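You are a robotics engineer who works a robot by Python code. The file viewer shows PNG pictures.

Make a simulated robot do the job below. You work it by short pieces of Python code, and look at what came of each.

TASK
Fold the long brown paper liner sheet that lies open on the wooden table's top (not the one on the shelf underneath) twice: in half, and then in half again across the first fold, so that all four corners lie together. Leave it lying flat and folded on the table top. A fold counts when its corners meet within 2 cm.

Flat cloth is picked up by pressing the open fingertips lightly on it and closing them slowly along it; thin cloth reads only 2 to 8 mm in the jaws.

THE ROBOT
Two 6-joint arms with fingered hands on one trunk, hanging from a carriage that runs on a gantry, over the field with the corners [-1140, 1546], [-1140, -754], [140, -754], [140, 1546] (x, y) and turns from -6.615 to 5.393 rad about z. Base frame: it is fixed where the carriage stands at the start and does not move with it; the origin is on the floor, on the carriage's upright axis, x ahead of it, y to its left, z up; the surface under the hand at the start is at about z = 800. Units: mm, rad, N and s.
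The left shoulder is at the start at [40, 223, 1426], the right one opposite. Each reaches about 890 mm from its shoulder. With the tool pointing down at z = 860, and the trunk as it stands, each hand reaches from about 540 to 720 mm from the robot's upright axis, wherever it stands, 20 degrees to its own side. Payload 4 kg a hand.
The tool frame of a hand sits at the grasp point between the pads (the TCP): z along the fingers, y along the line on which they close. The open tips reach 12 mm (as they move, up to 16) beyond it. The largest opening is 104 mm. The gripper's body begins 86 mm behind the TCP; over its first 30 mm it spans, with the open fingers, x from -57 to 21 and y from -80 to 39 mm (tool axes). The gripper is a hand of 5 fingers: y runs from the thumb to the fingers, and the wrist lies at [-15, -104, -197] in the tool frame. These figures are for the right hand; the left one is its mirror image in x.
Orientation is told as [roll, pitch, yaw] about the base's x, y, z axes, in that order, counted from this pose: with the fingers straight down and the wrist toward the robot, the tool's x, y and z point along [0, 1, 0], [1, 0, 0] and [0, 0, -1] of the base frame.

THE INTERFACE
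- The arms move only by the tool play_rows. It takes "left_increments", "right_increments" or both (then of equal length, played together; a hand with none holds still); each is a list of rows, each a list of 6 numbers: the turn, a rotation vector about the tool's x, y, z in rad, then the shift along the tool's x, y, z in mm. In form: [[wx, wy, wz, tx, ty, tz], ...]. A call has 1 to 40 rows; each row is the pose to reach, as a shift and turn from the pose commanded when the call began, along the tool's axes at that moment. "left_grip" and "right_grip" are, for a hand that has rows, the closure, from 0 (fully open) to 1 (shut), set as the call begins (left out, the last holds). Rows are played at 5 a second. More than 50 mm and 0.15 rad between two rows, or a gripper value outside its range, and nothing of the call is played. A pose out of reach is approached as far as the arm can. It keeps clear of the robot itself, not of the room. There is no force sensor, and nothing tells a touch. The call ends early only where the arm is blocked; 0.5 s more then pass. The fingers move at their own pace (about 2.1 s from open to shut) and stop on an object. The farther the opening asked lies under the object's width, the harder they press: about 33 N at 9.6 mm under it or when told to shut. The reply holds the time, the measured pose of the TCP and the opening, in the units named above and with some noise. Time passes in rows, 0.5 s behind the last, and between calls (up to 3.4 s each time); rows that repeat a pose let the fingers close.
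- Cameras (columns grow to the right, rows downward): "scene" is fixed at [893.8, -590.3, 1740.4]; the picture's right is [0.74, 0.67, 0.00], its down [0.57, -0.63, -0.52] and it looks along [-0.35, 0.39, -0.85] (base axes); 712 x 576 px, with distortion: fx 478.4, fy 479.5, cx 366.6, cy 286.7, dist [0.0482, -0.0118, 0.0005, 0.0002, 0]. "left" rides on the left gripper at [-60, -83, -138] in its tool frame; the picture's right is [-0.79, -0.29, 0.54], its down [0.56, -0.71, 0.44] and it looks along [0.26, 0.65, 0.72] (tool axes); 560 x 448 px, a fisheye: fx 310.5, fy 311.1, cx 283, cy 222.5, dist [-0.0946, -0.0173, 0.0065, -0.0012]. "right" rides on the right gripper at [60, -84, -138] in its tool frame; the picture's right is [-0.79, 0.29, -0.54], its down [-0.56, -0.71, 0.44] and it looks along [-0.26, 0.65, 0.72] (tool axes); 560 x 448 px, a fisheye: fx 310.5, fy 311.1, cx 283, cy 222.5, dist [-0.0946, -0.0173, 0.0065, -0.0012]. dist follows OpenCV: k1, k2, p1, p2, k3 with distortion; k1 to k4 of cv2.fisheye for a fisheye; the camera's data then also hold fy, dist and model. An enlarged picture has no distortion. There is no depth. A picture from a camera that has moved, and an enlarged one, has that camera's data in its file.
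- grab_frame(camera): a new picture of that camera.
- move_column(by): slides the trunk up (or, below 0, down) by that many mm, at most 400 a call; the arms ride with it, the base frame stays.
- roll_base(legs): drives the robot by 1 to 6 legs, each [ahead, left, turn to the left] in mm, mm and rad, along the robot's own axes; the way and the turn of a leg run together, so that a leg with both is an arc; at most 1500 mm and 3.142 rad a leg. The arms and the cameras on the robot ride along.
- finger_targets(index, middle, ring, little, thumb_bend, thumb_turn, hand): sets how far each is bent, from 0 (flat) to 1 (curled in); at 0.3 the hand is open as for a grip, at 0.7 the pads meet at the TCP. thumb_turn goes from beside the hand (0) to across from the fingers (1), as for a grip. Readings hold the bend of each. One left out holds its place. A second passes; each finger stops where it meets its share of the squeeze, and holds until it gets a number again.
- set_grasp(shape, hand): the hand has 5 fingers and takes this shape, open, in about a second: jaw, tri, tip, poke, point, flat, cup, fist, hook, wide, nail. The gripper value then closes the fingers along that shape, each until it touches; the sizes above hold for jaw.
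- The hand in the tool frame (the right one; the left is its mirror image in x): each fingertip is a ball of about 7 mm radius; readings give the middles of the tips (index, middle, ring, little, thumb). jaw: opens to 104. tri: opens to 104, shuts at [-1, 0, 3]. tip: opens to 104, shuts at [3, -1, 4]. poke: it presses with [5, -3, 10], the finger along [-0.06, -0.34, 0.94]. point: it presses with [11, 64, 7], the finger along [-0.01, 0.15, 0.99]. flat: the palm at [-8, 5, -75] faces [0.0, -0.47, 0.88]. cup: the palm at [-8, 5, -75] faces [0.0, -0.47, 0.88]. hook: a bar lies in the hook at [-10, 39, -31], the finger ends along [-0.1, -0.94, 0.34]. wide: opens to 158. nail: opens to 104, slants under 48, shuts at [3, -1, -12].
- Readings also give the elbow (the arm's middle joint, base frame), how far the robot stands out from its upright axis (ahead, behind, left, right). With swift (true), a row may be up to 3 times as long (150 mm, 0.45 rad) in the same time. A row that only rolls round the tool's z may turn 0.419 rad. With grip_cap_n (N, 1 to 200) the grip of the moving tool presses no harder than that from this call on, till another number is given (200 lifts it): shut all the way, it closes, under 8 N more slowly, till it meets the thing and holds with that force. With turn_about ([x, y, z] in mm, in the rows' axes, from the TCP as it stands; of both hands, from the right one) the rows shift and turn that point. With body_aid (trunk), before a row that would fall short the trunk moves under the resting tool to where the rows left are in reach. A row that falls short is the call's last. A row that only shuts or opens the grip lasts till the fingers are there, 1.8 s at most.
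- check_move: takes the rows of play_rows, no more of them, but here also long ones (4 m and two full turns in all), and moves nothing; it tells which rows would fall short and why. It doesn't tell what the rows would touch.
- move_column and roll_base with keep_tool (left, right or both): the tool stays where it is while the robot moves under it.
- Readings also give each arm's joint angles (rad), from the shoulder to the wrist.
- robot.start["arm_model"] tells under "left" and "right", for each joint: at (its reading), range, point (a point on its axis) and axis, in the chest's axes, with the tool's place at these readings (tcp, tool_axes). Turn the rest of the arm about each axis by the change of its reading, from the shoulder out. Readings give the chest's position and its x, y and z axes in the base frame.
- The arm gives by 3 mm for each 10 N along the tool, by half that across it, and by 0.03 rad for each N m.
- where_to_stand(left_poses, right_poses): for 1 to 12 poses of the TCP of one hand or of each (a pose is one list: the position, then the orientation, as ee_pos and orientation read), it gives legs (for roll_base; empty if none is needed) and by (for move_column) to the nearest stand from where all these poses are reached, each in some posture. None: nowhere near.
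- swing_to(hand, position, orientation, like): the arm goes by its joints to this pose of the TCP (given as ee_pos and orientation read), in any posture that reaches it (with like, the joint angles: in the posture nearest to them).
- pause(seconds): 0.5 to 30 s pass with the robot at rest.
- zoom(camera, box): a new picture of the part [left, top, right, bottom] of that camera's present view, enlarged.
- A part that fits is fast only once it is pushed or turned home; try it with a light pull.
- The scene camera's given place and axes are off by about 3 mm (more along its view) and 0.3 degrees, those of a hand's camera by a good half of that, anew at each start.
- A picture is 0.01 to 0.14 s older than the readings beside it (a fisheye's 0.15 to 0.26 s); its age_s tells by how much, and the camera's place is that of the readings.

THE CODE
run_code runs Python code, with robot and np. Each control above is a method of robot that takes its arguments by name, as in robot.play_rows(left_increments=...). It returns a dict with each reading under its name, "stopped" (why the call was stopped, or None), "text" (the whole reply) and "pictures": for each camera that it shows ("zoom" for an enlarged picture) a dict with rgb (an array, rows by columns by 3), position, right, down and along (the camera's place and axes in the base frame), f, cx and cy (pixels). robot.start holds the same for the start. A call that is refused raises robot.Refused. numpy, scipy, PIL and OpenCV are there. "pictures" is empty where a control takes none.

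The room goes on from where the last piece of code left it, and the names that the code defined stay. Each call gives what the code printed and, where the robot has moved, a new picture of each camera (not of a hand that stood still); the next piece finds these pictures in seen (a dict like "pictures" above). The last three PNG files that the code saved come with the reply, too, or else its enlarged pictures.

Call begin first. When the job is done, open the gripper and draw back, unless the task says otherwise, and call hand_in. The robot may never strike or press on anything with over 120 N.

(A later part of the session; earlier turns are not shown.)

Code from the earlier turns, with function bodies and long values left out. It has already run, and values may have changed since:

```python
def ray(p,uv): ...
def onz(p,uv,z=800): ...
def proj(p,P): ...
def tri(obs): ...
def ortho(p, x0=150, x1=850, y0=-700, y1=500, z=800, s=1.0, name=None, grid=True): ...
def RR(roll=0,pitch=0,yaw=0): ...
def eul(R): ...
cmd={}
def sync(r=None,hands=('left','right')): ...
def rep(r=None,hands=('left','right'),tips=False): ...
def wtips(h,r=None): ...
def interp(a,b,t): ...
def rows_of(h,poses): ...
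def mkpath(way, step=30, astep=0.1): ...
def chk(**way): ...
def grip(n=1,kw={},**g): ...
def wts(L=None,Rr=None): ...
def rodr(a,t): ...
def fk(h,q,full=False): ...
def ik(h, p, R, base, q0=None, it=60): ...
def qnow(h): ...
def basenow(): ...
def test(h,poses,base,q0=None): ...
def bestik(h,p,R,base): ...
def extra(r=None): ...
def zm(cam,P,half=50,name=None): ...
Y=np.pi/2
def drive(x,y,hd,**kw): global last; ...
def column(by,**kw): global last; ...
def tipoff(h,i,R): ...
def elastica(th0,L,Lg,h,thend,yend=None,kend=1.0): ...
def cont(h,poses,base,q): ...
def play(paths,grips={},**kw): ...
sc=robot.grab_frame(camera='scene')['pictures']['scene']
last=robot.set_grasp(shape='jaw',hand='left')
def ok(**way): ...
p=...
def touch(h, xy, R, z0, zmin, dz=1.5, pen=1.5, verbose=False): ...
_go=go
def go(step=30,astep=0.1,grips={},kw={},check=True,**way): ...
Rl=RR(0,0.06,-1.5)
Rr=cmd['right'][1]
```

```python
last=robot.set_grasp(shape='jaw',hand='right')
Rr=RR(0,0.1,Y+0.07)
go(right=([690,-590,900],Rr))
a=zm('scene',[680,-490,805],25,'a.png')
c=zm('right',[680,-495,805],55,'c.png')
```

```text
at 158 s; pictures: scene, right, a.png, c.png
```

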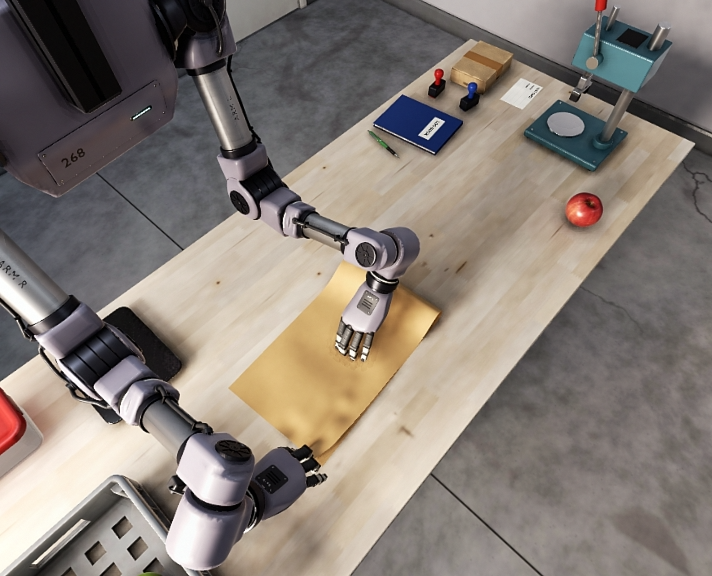

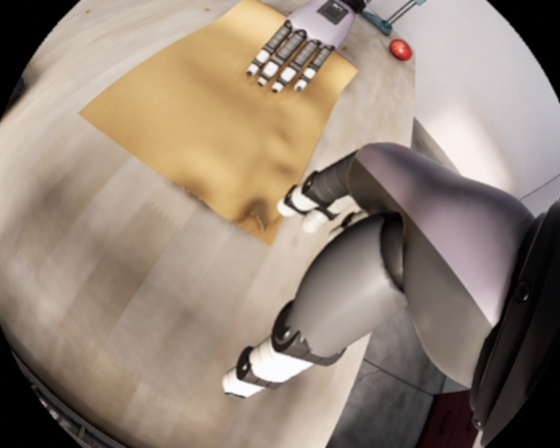

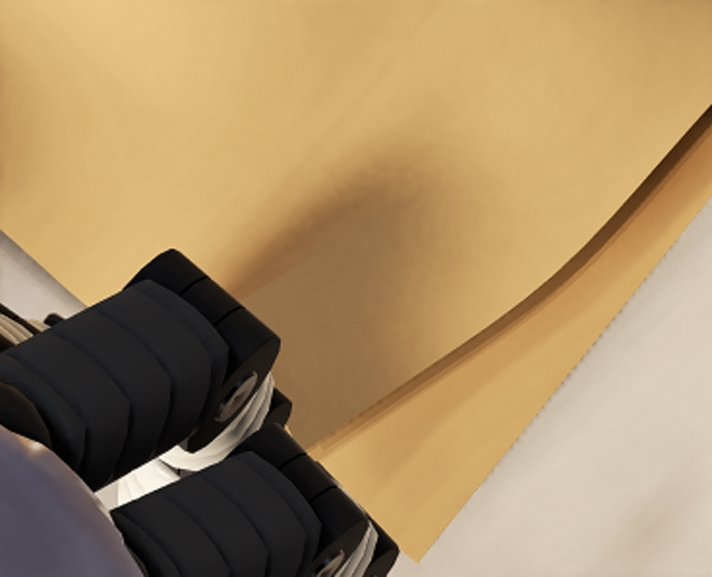

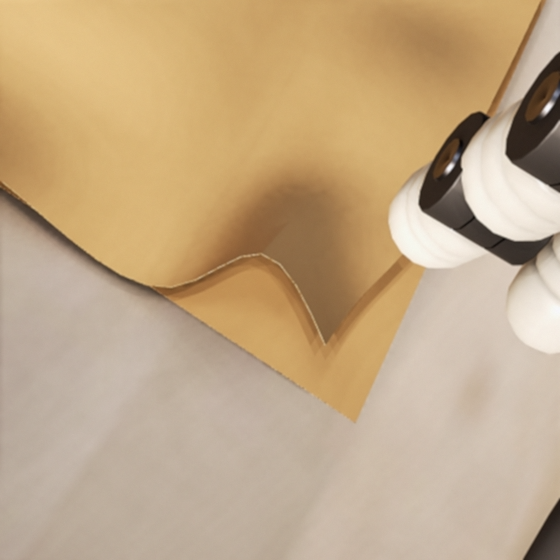

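```python
c1=c
go(right=([740,-585,860],Rr))
c2=zm('right',[680,-495,805],55,'c.png')
```

```text
at 159 s; pictures: scene, right, c.png
```

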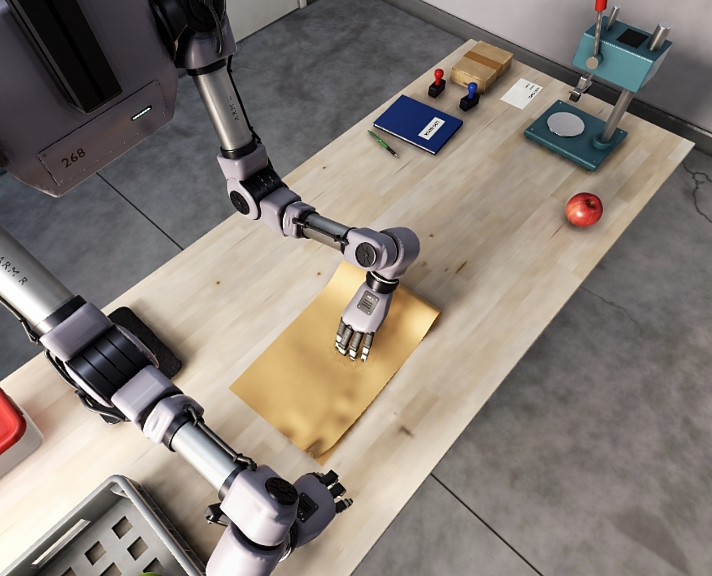

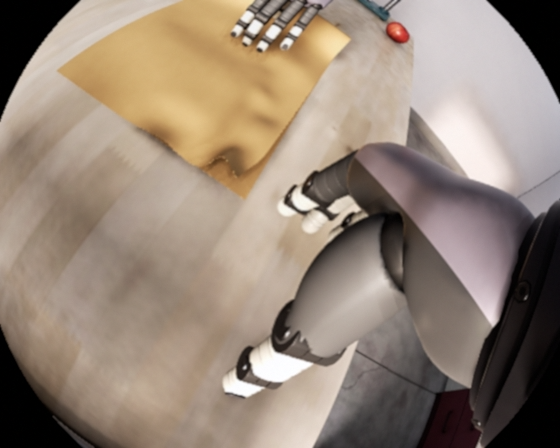

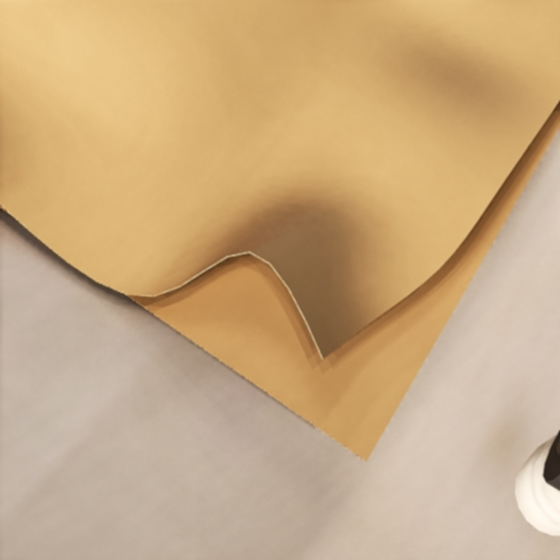

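```python
for n,u1,u2 in (('apex',[262,254],[249,252]),('corner',[326,344],[324,359]),('bottom',[356,422],[367,461]),('foot',[165,289],[148,297])):
    print(n,tri([(c1,u1),(c2,u2)]))
```

```text
apex (array([ 669.5, -506.5,  821.8]), [0.5055984725767994, 0.5055984725767257])
corner (array([ 689.2, -510. ,  816.6]), [0.4853824380593143, 0.48538243805927533])
bottom (array([ 706.3, -508.9,  799.8]), [0.3906911723268152, 0.3906911723268336])
foot (array([ 660.6, -514.1,  805. ]), [0.290048919494402, 0.2900489194944353])
at 159 s; pictures: none, as the robot has not moved
```

```python
Rr=RR(0,0.15,Y+0.07); off=tipoff('right',0,Rr); print(off)
go(right=[(np.array([668,-501,860.])-off,Rr),(np.array([670,-501,834.])-off,Rr)],step=15)
go(right=[(np.array([678,-501,820.])-off,Rr),(np.array([682,-501,812.])-off,Rr),(np.array([682,-501,808.])-off,Rr)],step=3); rep(hands=['right'],tips=True)
c=zm('right',[680,-495,805],55,'a.png')
go(right=[(np.array([684,-501,830.])-off,Rr),([740,-585,860],RR(0,0.1,Y+0.07))],step=15)
c2=zm('right',[680,-495,805],55,'c.png')
```

```text
[-14.4  55.8 -12.2]
right [ 697.  -555.3  821. ] d [0.6 1.5 0.8] ori [0.003, 0.146, 1.641] w 104.1 bend [0.3, 0.3, 0.3, 0.3, 0.3, 0.98]
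   tips [[682.5, -499.4, 809.0], [702.8, -495.4, 808.5], [723.8, -495.1, 812.9], [748.0, -494.2, 830.5], [701.6, -614.9, 827.4]]
at 165 s; pictures: scene, a.png, c.png
```

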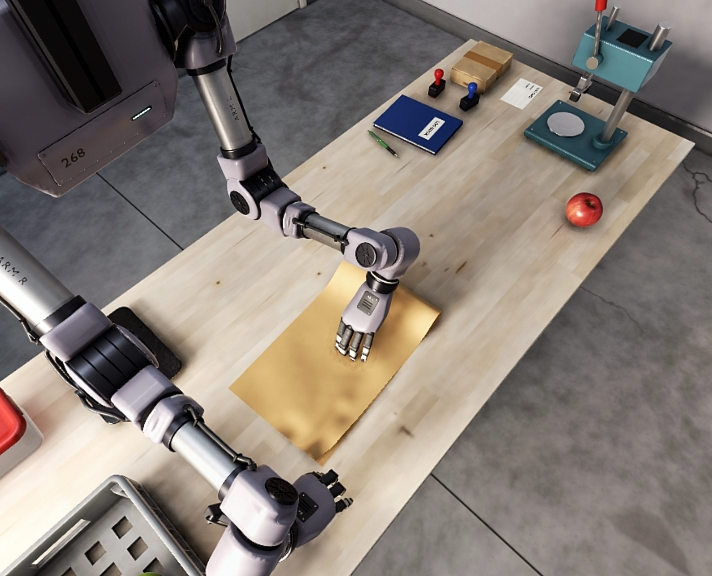

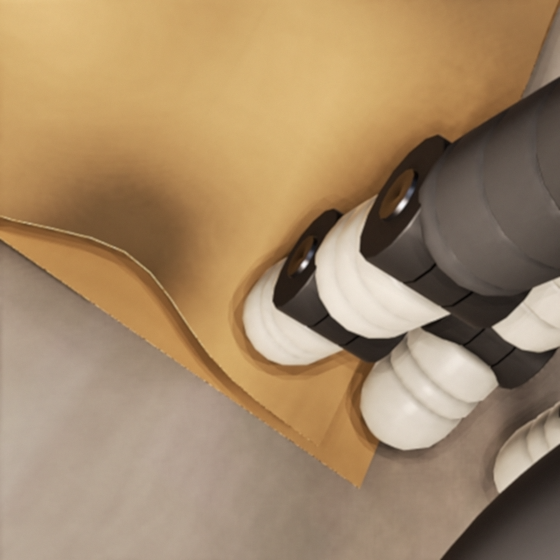

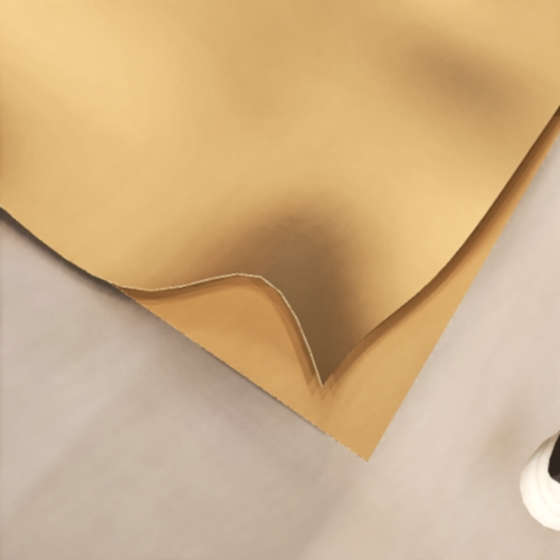

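```python
go(right=[(np.array([666,-503,850.])-off,Rr),(np.array([666,-503,828.])-off,Rr)],step=15)
go(right=[(np.array([670,-503,812.])-off,Rr),(np.array([670,-503,805.])-off,Rr)],step=3); rep(hands=['right'],tips=True)
last=robot.pause(seconds=3)
c=zm('right',[680,-495,805],55,'a.png')
go(right=[(np.array([670,-503,830.])-off,Rr),([740,-585,860],RR(0,0.1,Y+0.07))],step=15)
c2=zm('right',[680,-495,805],55,'c.png')
```

```text
right [ 686.5 -557.5  820.5] d [2.1 1.3 3.3] ori [-0.005, 0.137, 1.642] w 103.3 bend [0.3, 0.3, 0.3, 0.3, 0.3, 0.98]
   tips [[672.0, -501.5, 809.0], [692.7, -498.6, 809.4], [713.3, -497.2, 813.1], [737.3, -496.4, 830.9], [691.2, -617.2, 826.3]]
at 174 s; pictures: scene, a.png, c.png
```

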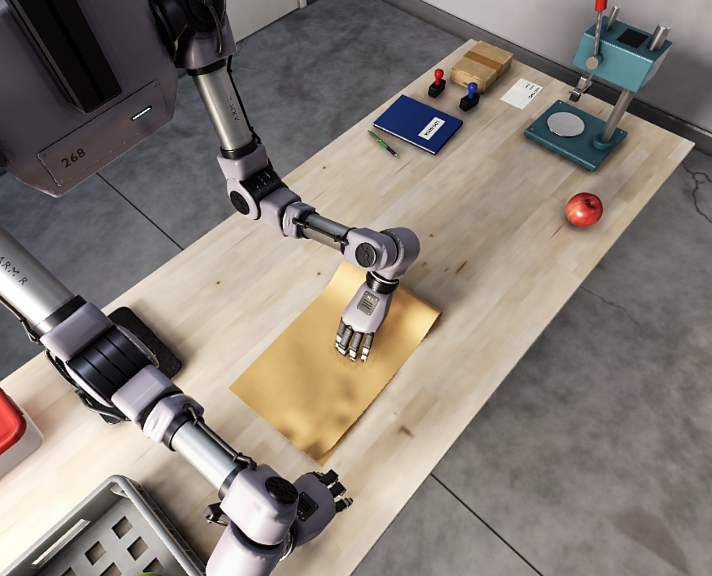

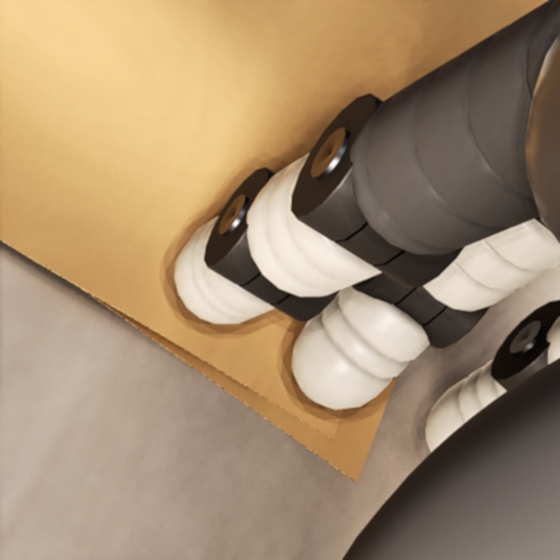

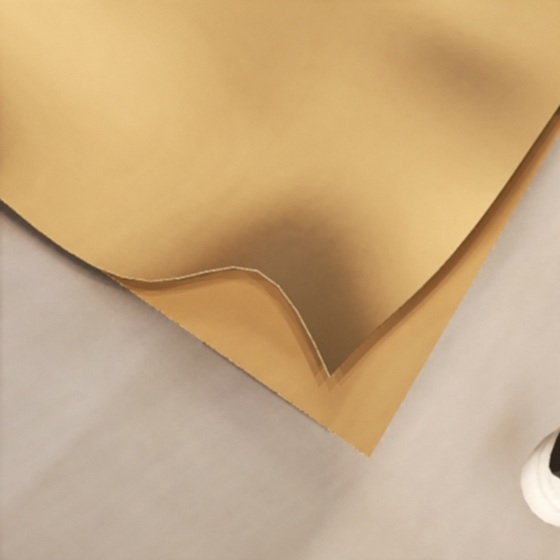

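```python
Rr=RR(0,0.12,Y+0.07)
go(right=([610,-510,880],Rr))
touch('right',[590,-510],Rr,824,812,pen=2.5)
p=cmd['left'][0].copy()
go(left=(p+[0,0,70],None),step=10)
sc=robot.grab_frame(camera='scene')['pictures']['scene']
Rl=RR(0,0.2,-1.5)
go(left=([550,-40,910],Rl))
sc=robot.grab_frame(camera='scene')['pictures']['scene']
ortho(sc,x0=380,x1=780,y0=-600,y1=0,s=1.6,name='o.png');
```

```text
right hand would fall short: row 1 (row 1: the arm would meet the robot's body; short by 52.0 mm and 0.0 rad; another posture of the arm reaches the last pose; with body_aid the robot looks for a plac
Traceback (most recent call last):
  File "code43", line 4, in <module>
    touch('right',[590,-510],Rr,824,812,pen=2.5)
    ~~~~~^^^^^^^^^^^^^^^^^^^^^^^^^^^^^^^^^^^^^^^
  File "code35", line 4, in touch
    go(**{h:([xy[0],xy[1],z0],R)},step=10)
    ~~^^^^^^^^^^^^^^^^^^^^^^^^^^^^^^^^^^^^
  File "code36", line 6, in go
    if 'every row' not in t: print(t); raise RuntimeError('not in reach')
                                       ^^^^^^^^^^^^^^^^^^^^^^^^^^^^^^^^^^
RuntimeError: not in reach
at 176 s; pictures: scene, right
```

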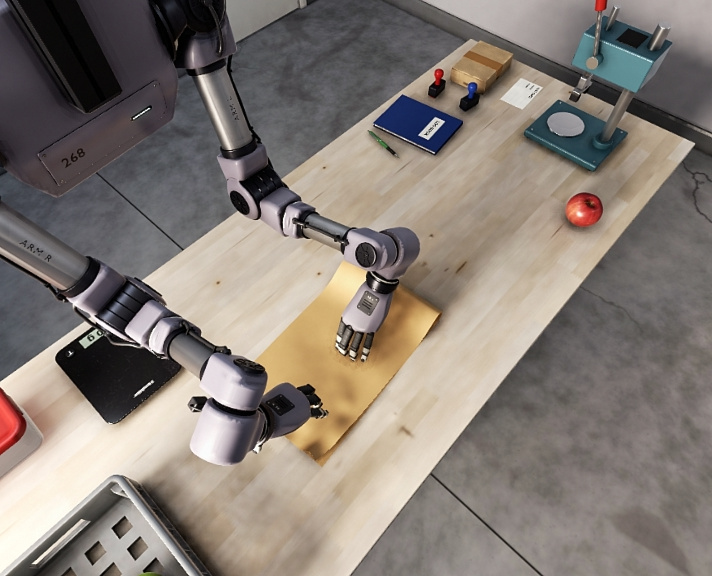

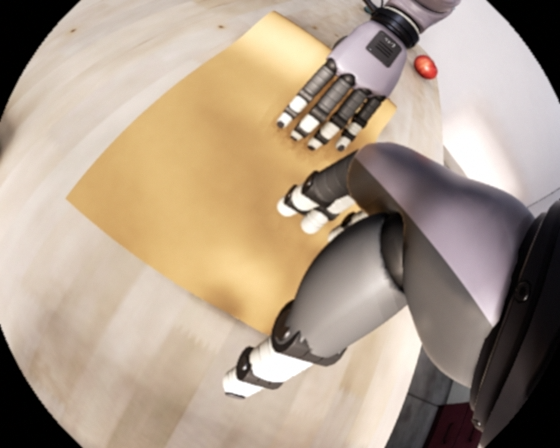

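```python
touch('right',[612,-540],Rr,824,812,pen=2.5)
p=cmd['left'][0].copy()
go(left=(p+[0,0,70],None),step=10)
Rl=RR(0,0.2,-1.5)
go(left=([550,-40,910],Rl))
sc=robot.grab_frame(camera='scene')['pictures']['scene']
ortho(sc,x0=380,x1=780,y0=-600,y1=0,s=1.6,name='o.png');
```

```text
right [ 614.7 -539.6  818.5] d [2.7 0.4 3.5] ori [-0.001, 0.106, 1.645] w 103.9 bend [0.3, 0.3, 0.3, 0.3, 0.3, 0.98]
   tips [[600.0, -483.3, 808.8], [620.8, -480.9, 807.8], [641.3, -479.0, 812.8], [665.4, -478.7, 830.5], [619.6, -599.4, 822.5]]
at 187 s; pictures: scene, right, left, o.png
```

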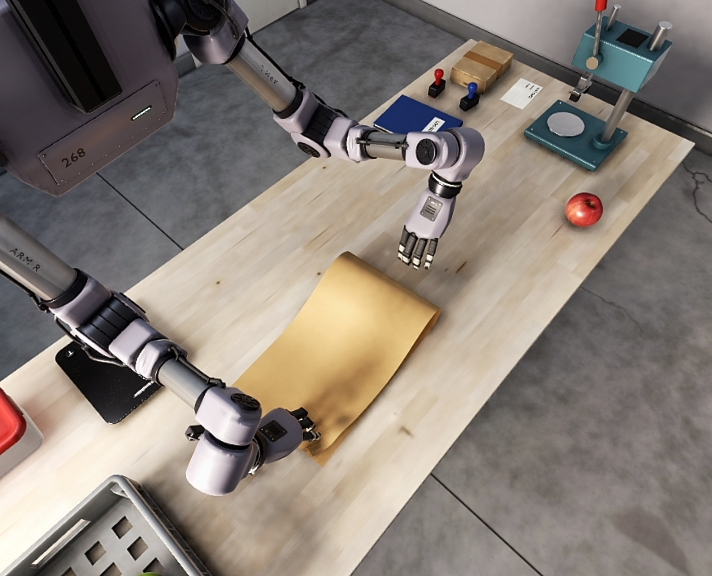

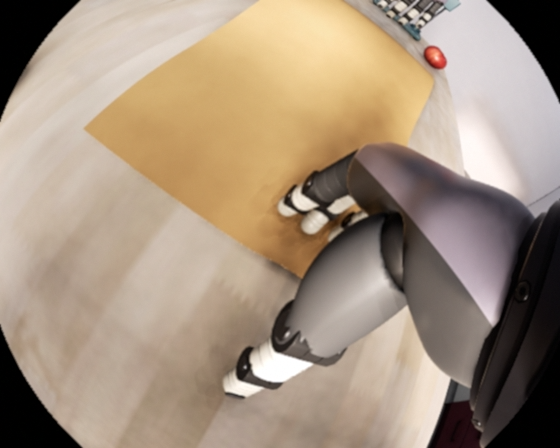

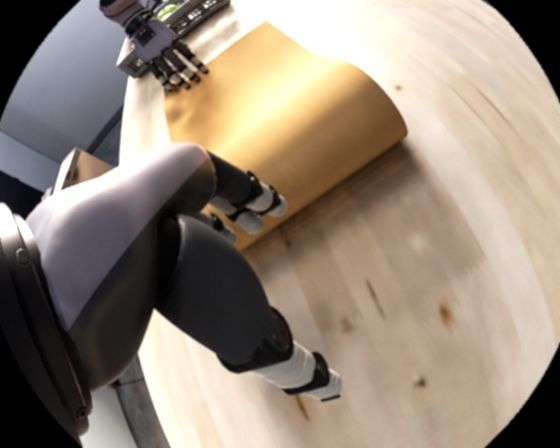

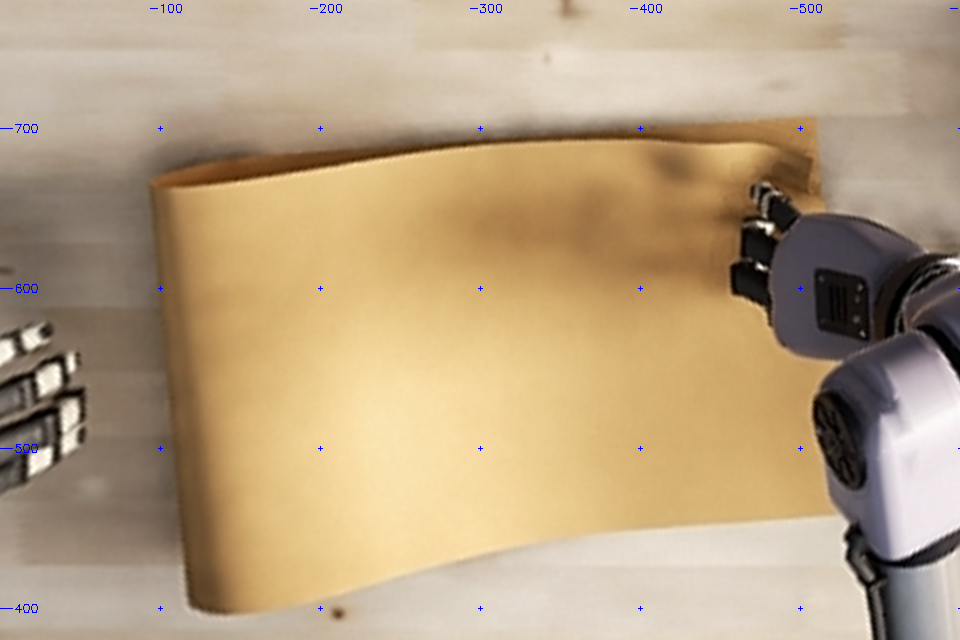

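```python
Rl=RR(0.0,0.25,-1.5); offm=tipoff('left',1,Rl); print(offm)
go(left=(np.array([556,-150,875.])-offm,Rl))
go(left=(np.array([556,-140,812.])-offm,Rl),step=5)
go(left=(np.array([556,-140,807.])-offm,Rl),step=3); rep(tips=True)
sc=robot.grab_frame(camera='scene')['pictures']['scene']
a=zm('scene',[556,-140,805],80,'a.png')
```

```text
[ 14.7 -55.3 -18.5]
left [543.8 -84.8 826.2] d [ 2.5 -0.1  0.7] ori [0.005, 0.241, -1.505] w 98.6 bend [0.3, 0.3, 0.3, 0.31, 0.34, 0.98]
   tips [[537.2, -141.4, 808.7], [558.3, -140.3, 808.3], [578.8, -139.6, 811.8], [601.3, -136.0, 830.3], [540.3, -26.6, 838.9]]
right [ 614.8 -539.7  818.4] d [2.8 0.3 3.4] ori [0.0, 0.103, 1.644] w 104.0 bend [0.3, 0.3, 0.3, 0.3, 0.3, 0.98]
   tips [[600.1, -483.4, 808.9], [620.9, -481.0, 807.9], [641.4, -479.1, 812.9], [665.6, -478.9, 830.5], [619.6, -599.5, 822.2]]
at 192 s; pictures: scene, left, a.png
```

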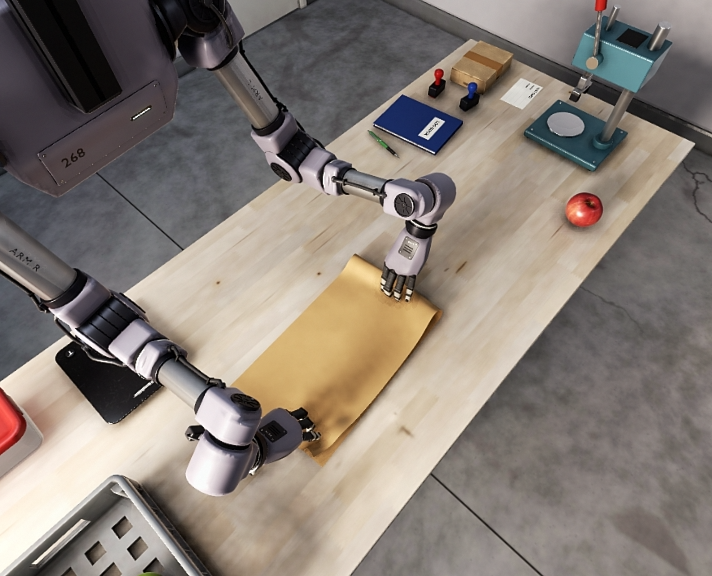

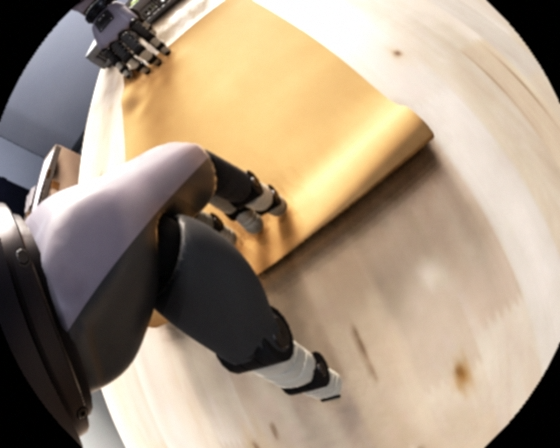

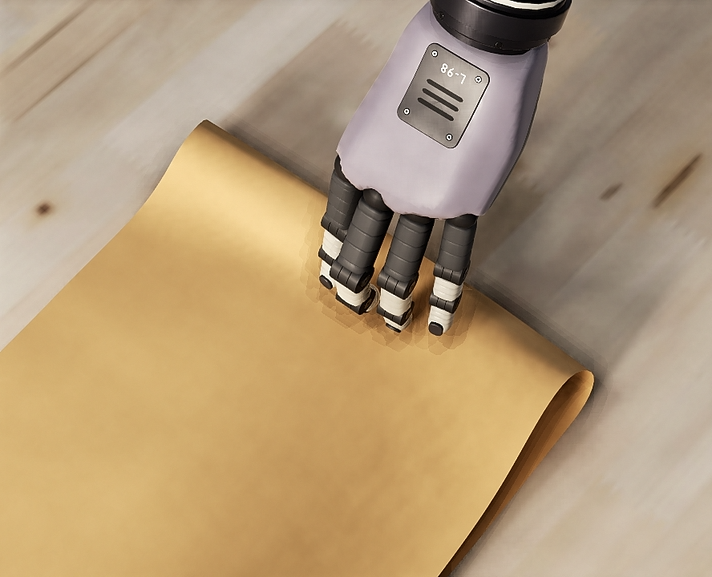

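```python
def press(h,P,R,i=1,up=32,zlow=806,dxy=(0,0),hold=1,step=8):
    o=tipoff(h,i,R); P=np.array(P,float)
    a=np.array([P[0]-dxy[0],P[1]-dxy[1],808+up])-o; b=np.array([P[0],P[1],813.])-o; c=np.array([P[0],P[1],zlow])-o
    cur=cmd[h][0].copy(); w=[]
    if cur[2]<a[2]-3: w.append(([cur[0],cur[1],a[2]],cmd[h][1]))
    w.append((a,R))
    go(**{h:w},step=20)
    path=mkpath({h:[(b,R)]},step)[h]; path+=[((b+c)/2,R)]+[(c,R)]*hold
    play({h:path})
    t=wtips(h); print('press',P,'give',round(last[h+'_ee_pos'][2]-c[2],1),'tips z',t[:3,2],'tip',t[i,:2])
press('left',[556,-120],Rl,dxy=(0,6))
a=zm('scene',[556,-120,805],80,'a.png')
press('left',[556,-110],Rl,dxy=(0,3))
b=zm('scene',[556,-120,805],80,'b.png')
```

```text
press [ 556. -120.] give 1.2 tips z [808.2 807.8 811.3] tip [ 558.2 -122. ]
press [ 556. -110.] give 0.8 tips z [808.  808.3 811. ] tip [ 556.4 -110.5]
at 198 s; pictures: scene, left, a.png, b.png
```

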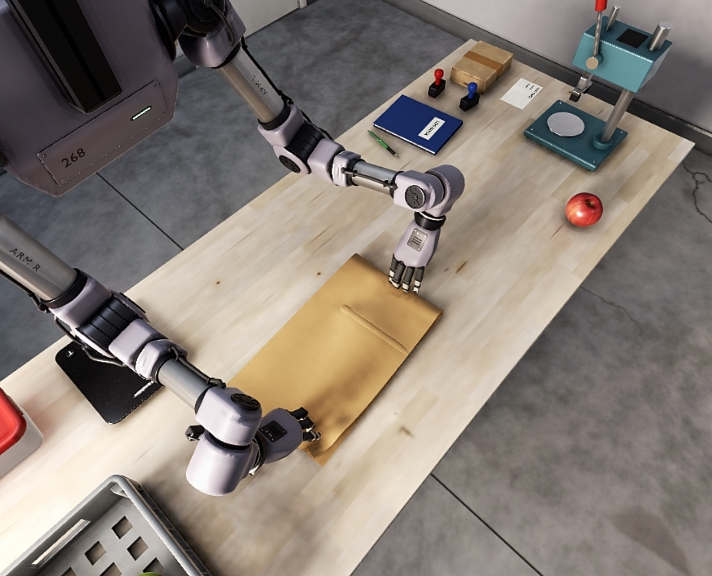

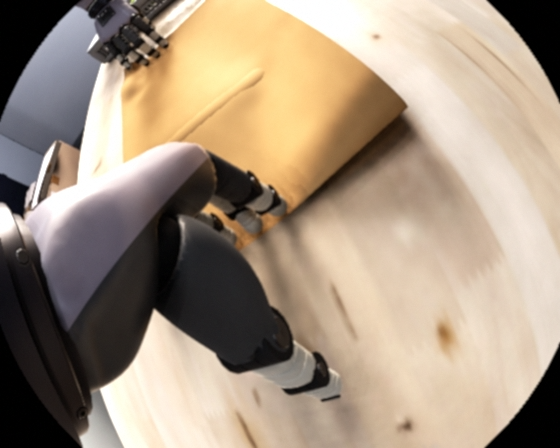

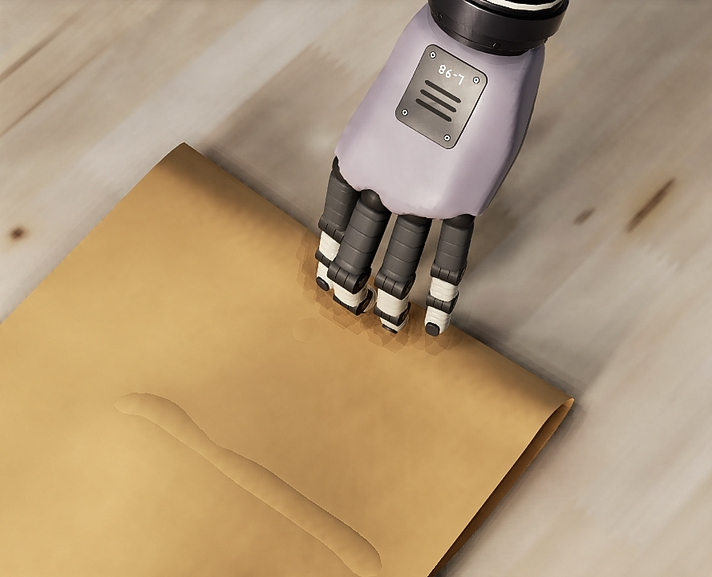

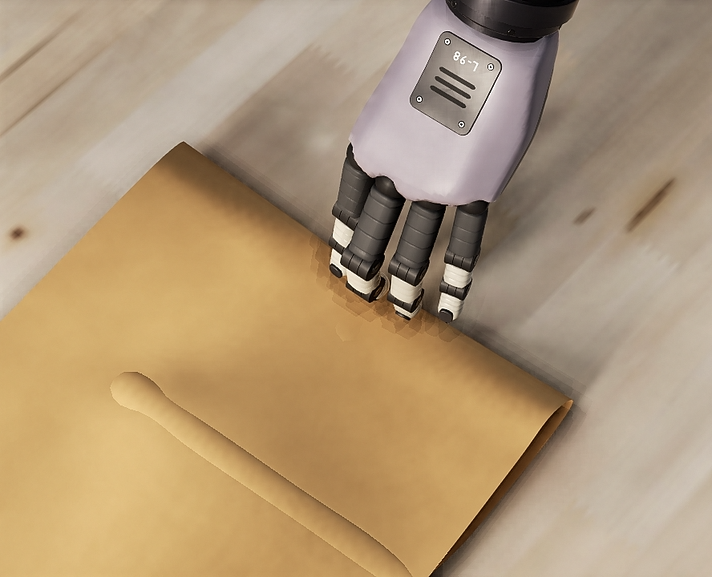

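```python
a=zm('scene',[600,-240,800],45,'a.png')
b=zm('left',[560,-240,800],70,'b.png')
```

```text
at 198 s; pictures: a.png, b.png
```

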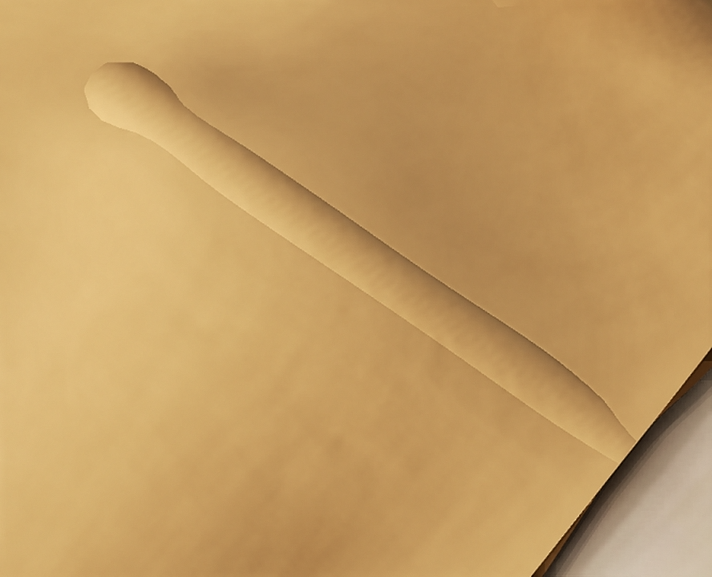

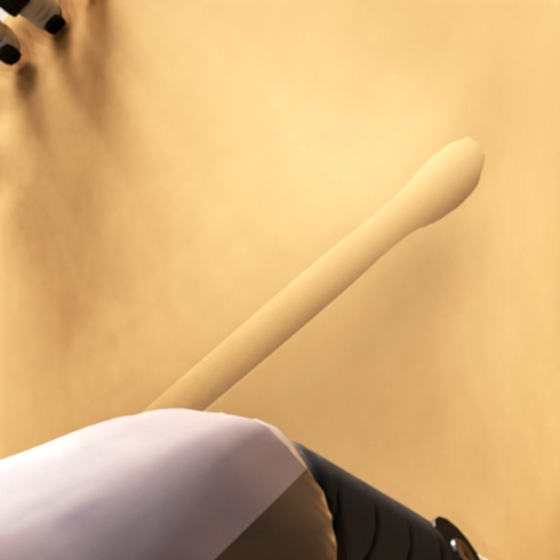

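```python
go(right=[(cmd['right'][0]+[0,0,40],None),([640,-620,900],None)],step=15)
a=zm('scene',[600,-240,800],70,'a.png')
b=zm('scene',[580,-500,800],70,'b.png')
```

```text
at 200 s; pictures: scene, right, a.png, b.png
```

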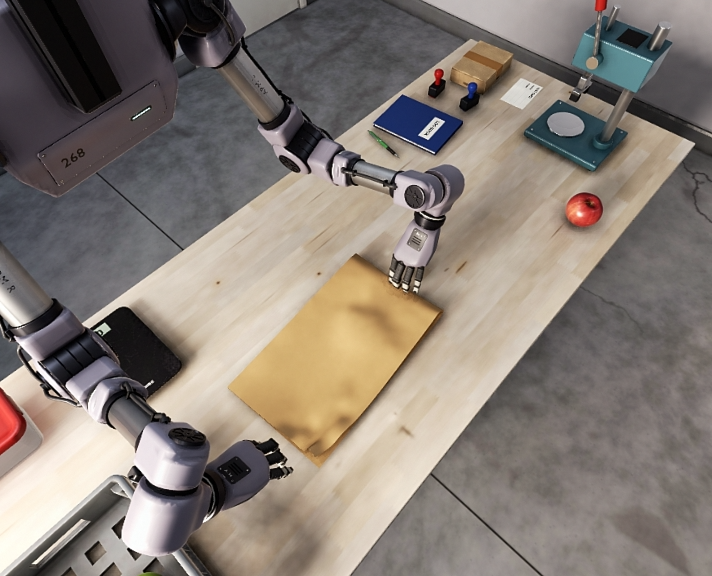

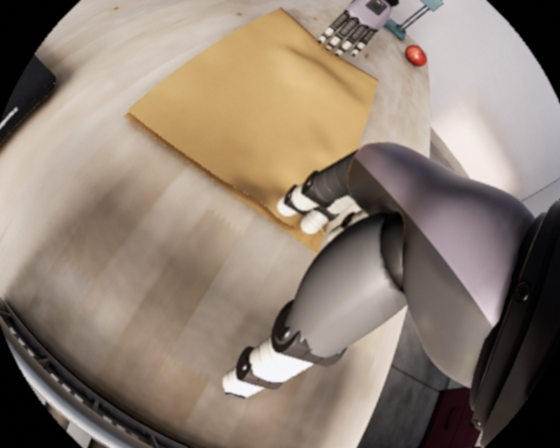

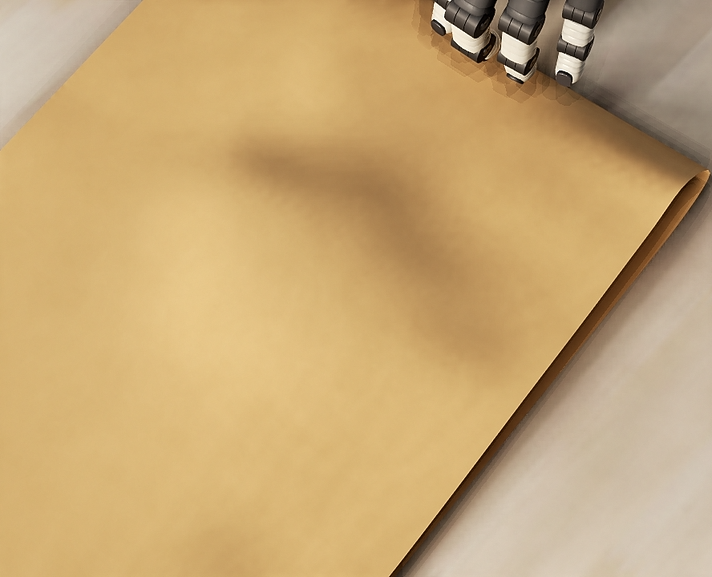

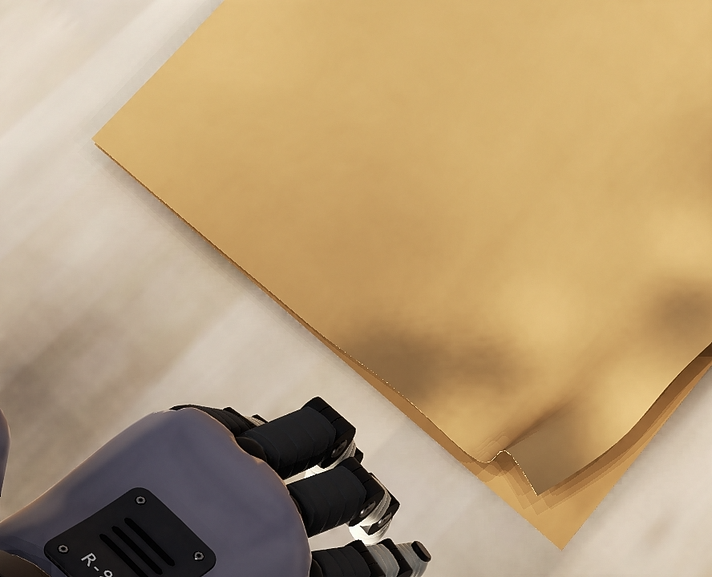

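```python
yf=lambda x:-104+0.07*(x-553)
for x in (597,637,668,515,478,455):
    press('left',[x,yf(x)-9],Rl,dxy=(0,3),zlow=805)
go(left=[(cmd['left'][0]+[0,0,40],None),([500,40,900],None)])
a=zm('scene',[556,-160,805],90,'a.png')
sc=robot.grab_frame(camera='scene')['pictures']['scene']
ortho(sc,x0=380,x1=780,y0=-600,y1=0,s=1.6,name='o.png');
```

```text
press [ 597.  -109.9] give 2.6 tips z [808.5 808.5 811.6] tip [ 599.3 -110.6]
press [ 637.  -107.1] give 2.6 tips z [808.8 809.1 811.9] tip [ 636.2 -109. ]
press [ 668. -105.] give 3.0 tips z [808.7 808.9 811.8] tip [ 671.4 -105.8]
press [ 515.  -115.7] give 1.7 tips z [807.6 808.8 810.8] tip [ 515.5 -116.2]
press [ 478.  -118.2] give 2.9 tips z [808.  808.9 811.1] tip [ 480.5 -117.9]
press [ 455.  -119.9] give 2.3 tips z [807.7 808.2 810.9] tip [ 456.1 -122.4]
at 222 s; pictures: scene, left, a.png, o.png
```

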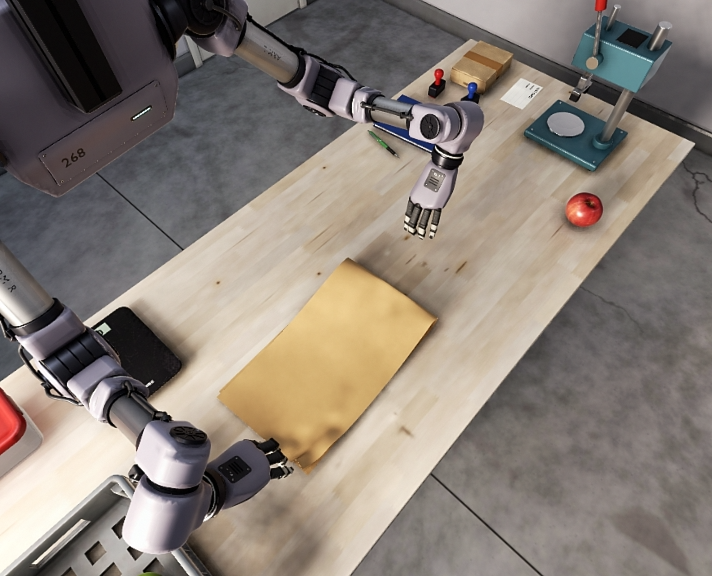

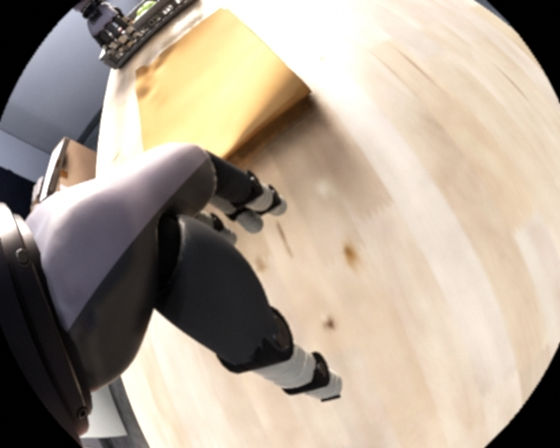

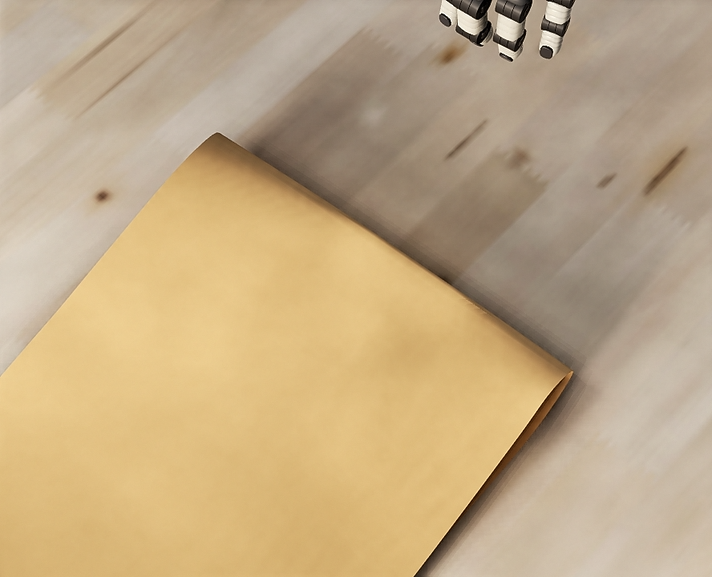

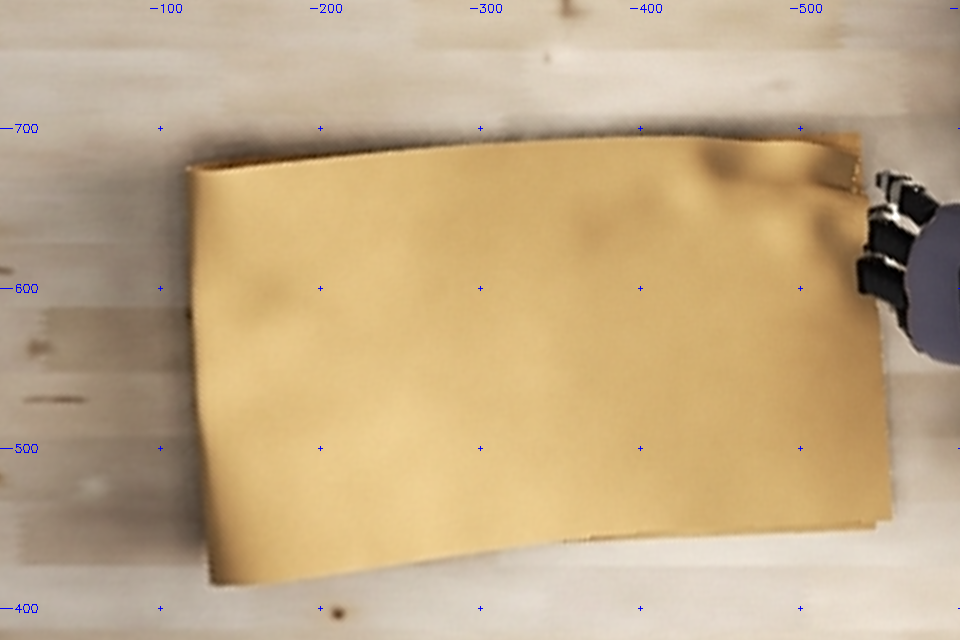

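```python
go(right=([700,-660,930],None))
a=zm('scene',[570,-545,800],70,'a.png')
c=zm('right',[570,-545,800],130,'c.png')
b=zm('left',[550,-140,805],100,'b.png')
```

```text
at 223 s; pictures: scene, right, a.png, c.png, b.png
```

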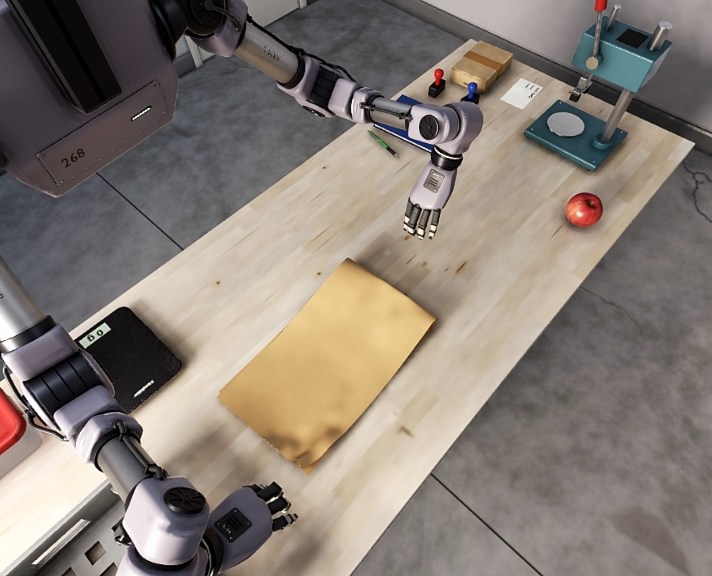

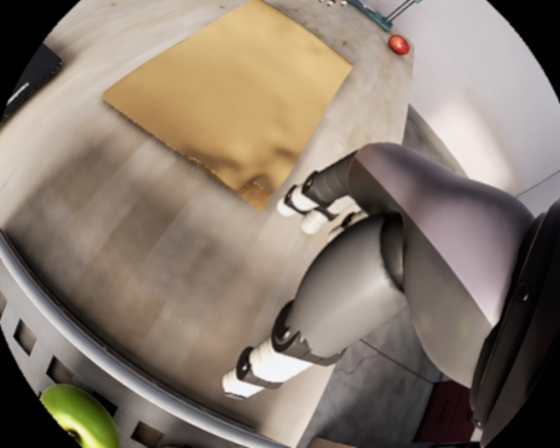

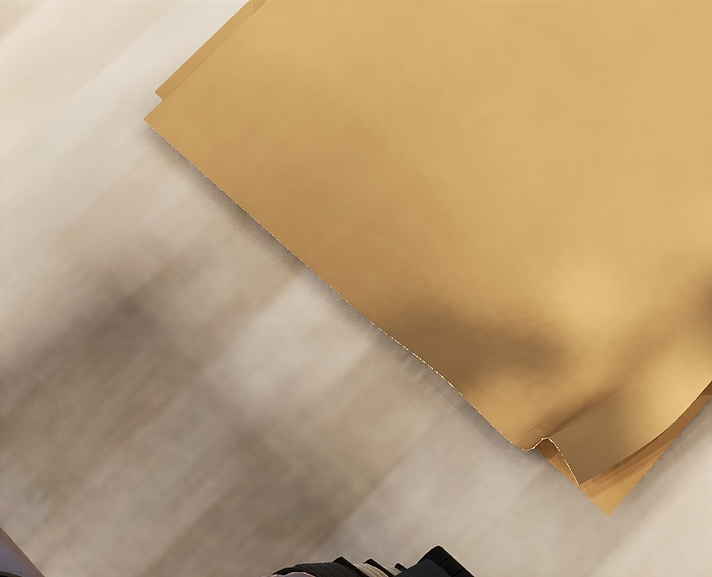

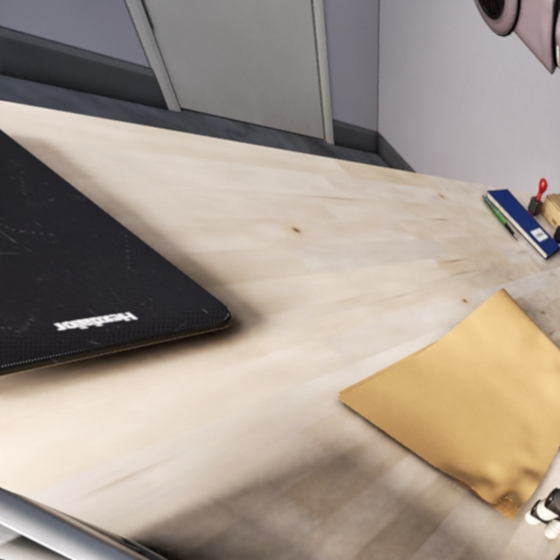

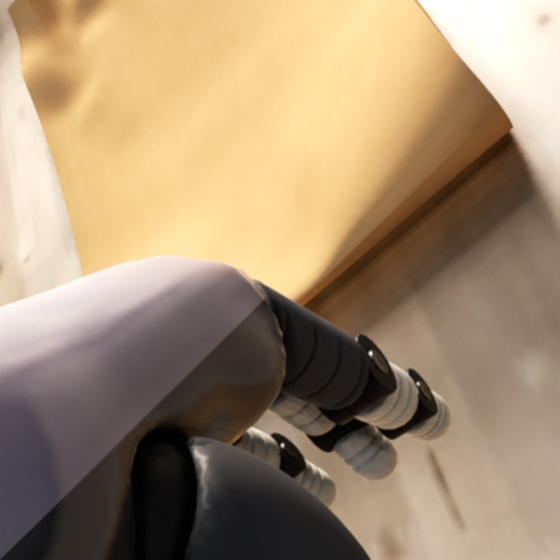

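```python
sc=seen['scene']
print(onz(a,[[155,93],[144,120],[608,516]]))
go(left=([700,-40,900],RR(0,0.0,-1.5)))
a=zm('scene',[550,-140,805],70,'a.png')
b=zm('left',[550,-140,805],140,'b.png')
```

```text
[[ 450.9 -547.6  800. ]
 [ 456.4 -557.5  800. ]
 [ 698.6 -537.5  800. ]]
at 225 s; pictures: scene, left, a.png, b.png
```

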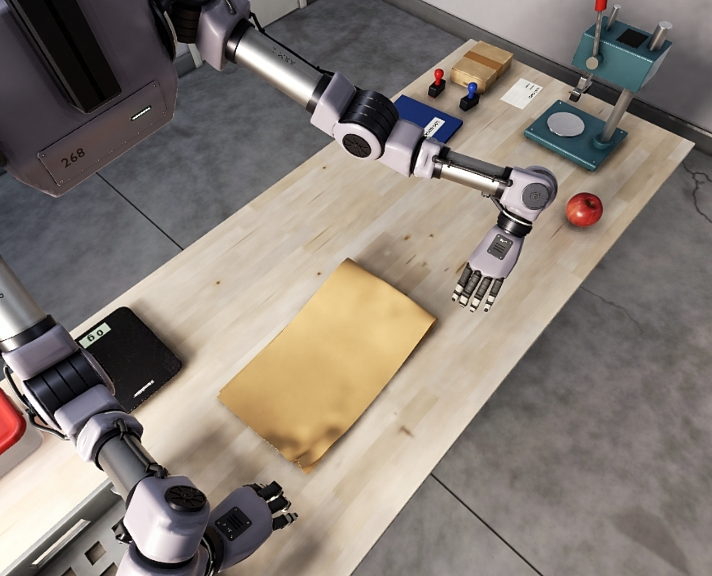

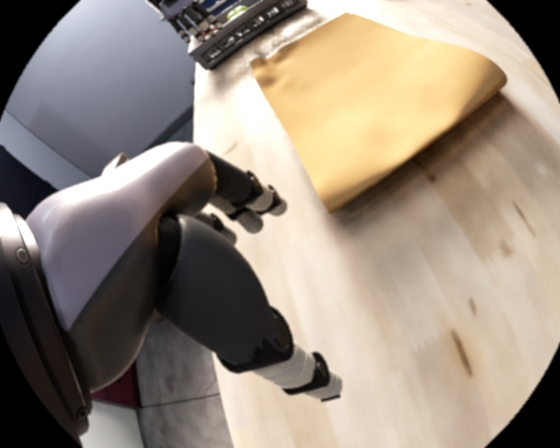

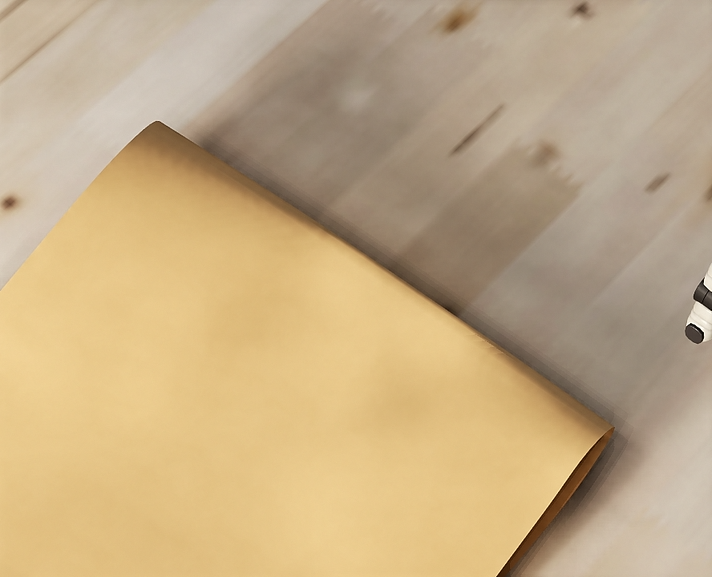

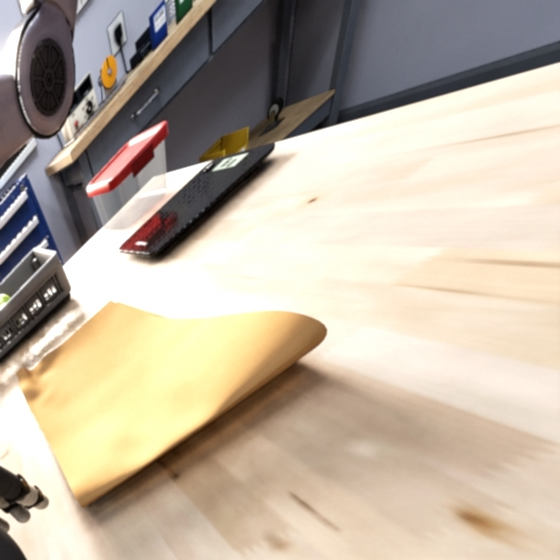

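```python
print('near',tri([(a,[158,121]),(b,[326,333])]),'far',tri([(a,[614,429]),(b,[84,505])]))
```

```text
near (array([ 429.8, -144.9,  830.1]), [2.4045076540416273, 2.4045076540416246]) far (array([ 677.9, -128.7,  821.4]), [3.686294307167118, 3.686294307167125])
at 225 s; pictures: none, as the robot has not moved
```

```python
Rr=RR(0,0.12,Y+0.05)
PIN=np.array([612,-550,815.5])
go(right=[([620,-560,880],Rr),(PIN+[0,0,10],Rr)],step=20); go(right=(PIN,Rr),step=3)
def repin(): go(right=[(PIN+[0,0,16],Rr),(PIN+[0,0,16],Rr),(PIN+[0,0,5],Rr),(PIN,Rr)],step=8,check=False)
Rl=RR(0.0,0.25,-1.53)
yf=lambda x:-127+0.04*(x-558)
go(left=([560,-80,900],Rl))
press('left',[560,yf(560)-18],Rl,dxy=(0,10),up=45,zlow=805); repin()
press('left',[505,yf(505)-20],Rl,dxy=(0,10),up=45,zlow=805); repin()
press('left',[465,yf(465)-20],Rl,dxy=(0,10),up=45,zlow=805); repin()
a=zm('scene',[550,-160,805],80,'a.png')
c=zm('right',[470,-540,800],50,'c.png')
```

```text
press [ 560.  -144.9] give 2.3 tips z [808.5 809.8 811.7] tip [ 563.6 -148.3]
press [ 505.  -149.1] give 2.1 tips z [808.3 809.5 811.6] tip [ 507.1 -148.8]
press [ 465.  -150.7] give 1.8 tips z [807.7 808.5 810.9] tip [ 467.2 -150. ]
at 247 s; pictures: scene, right, left, a.png, c.png
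```

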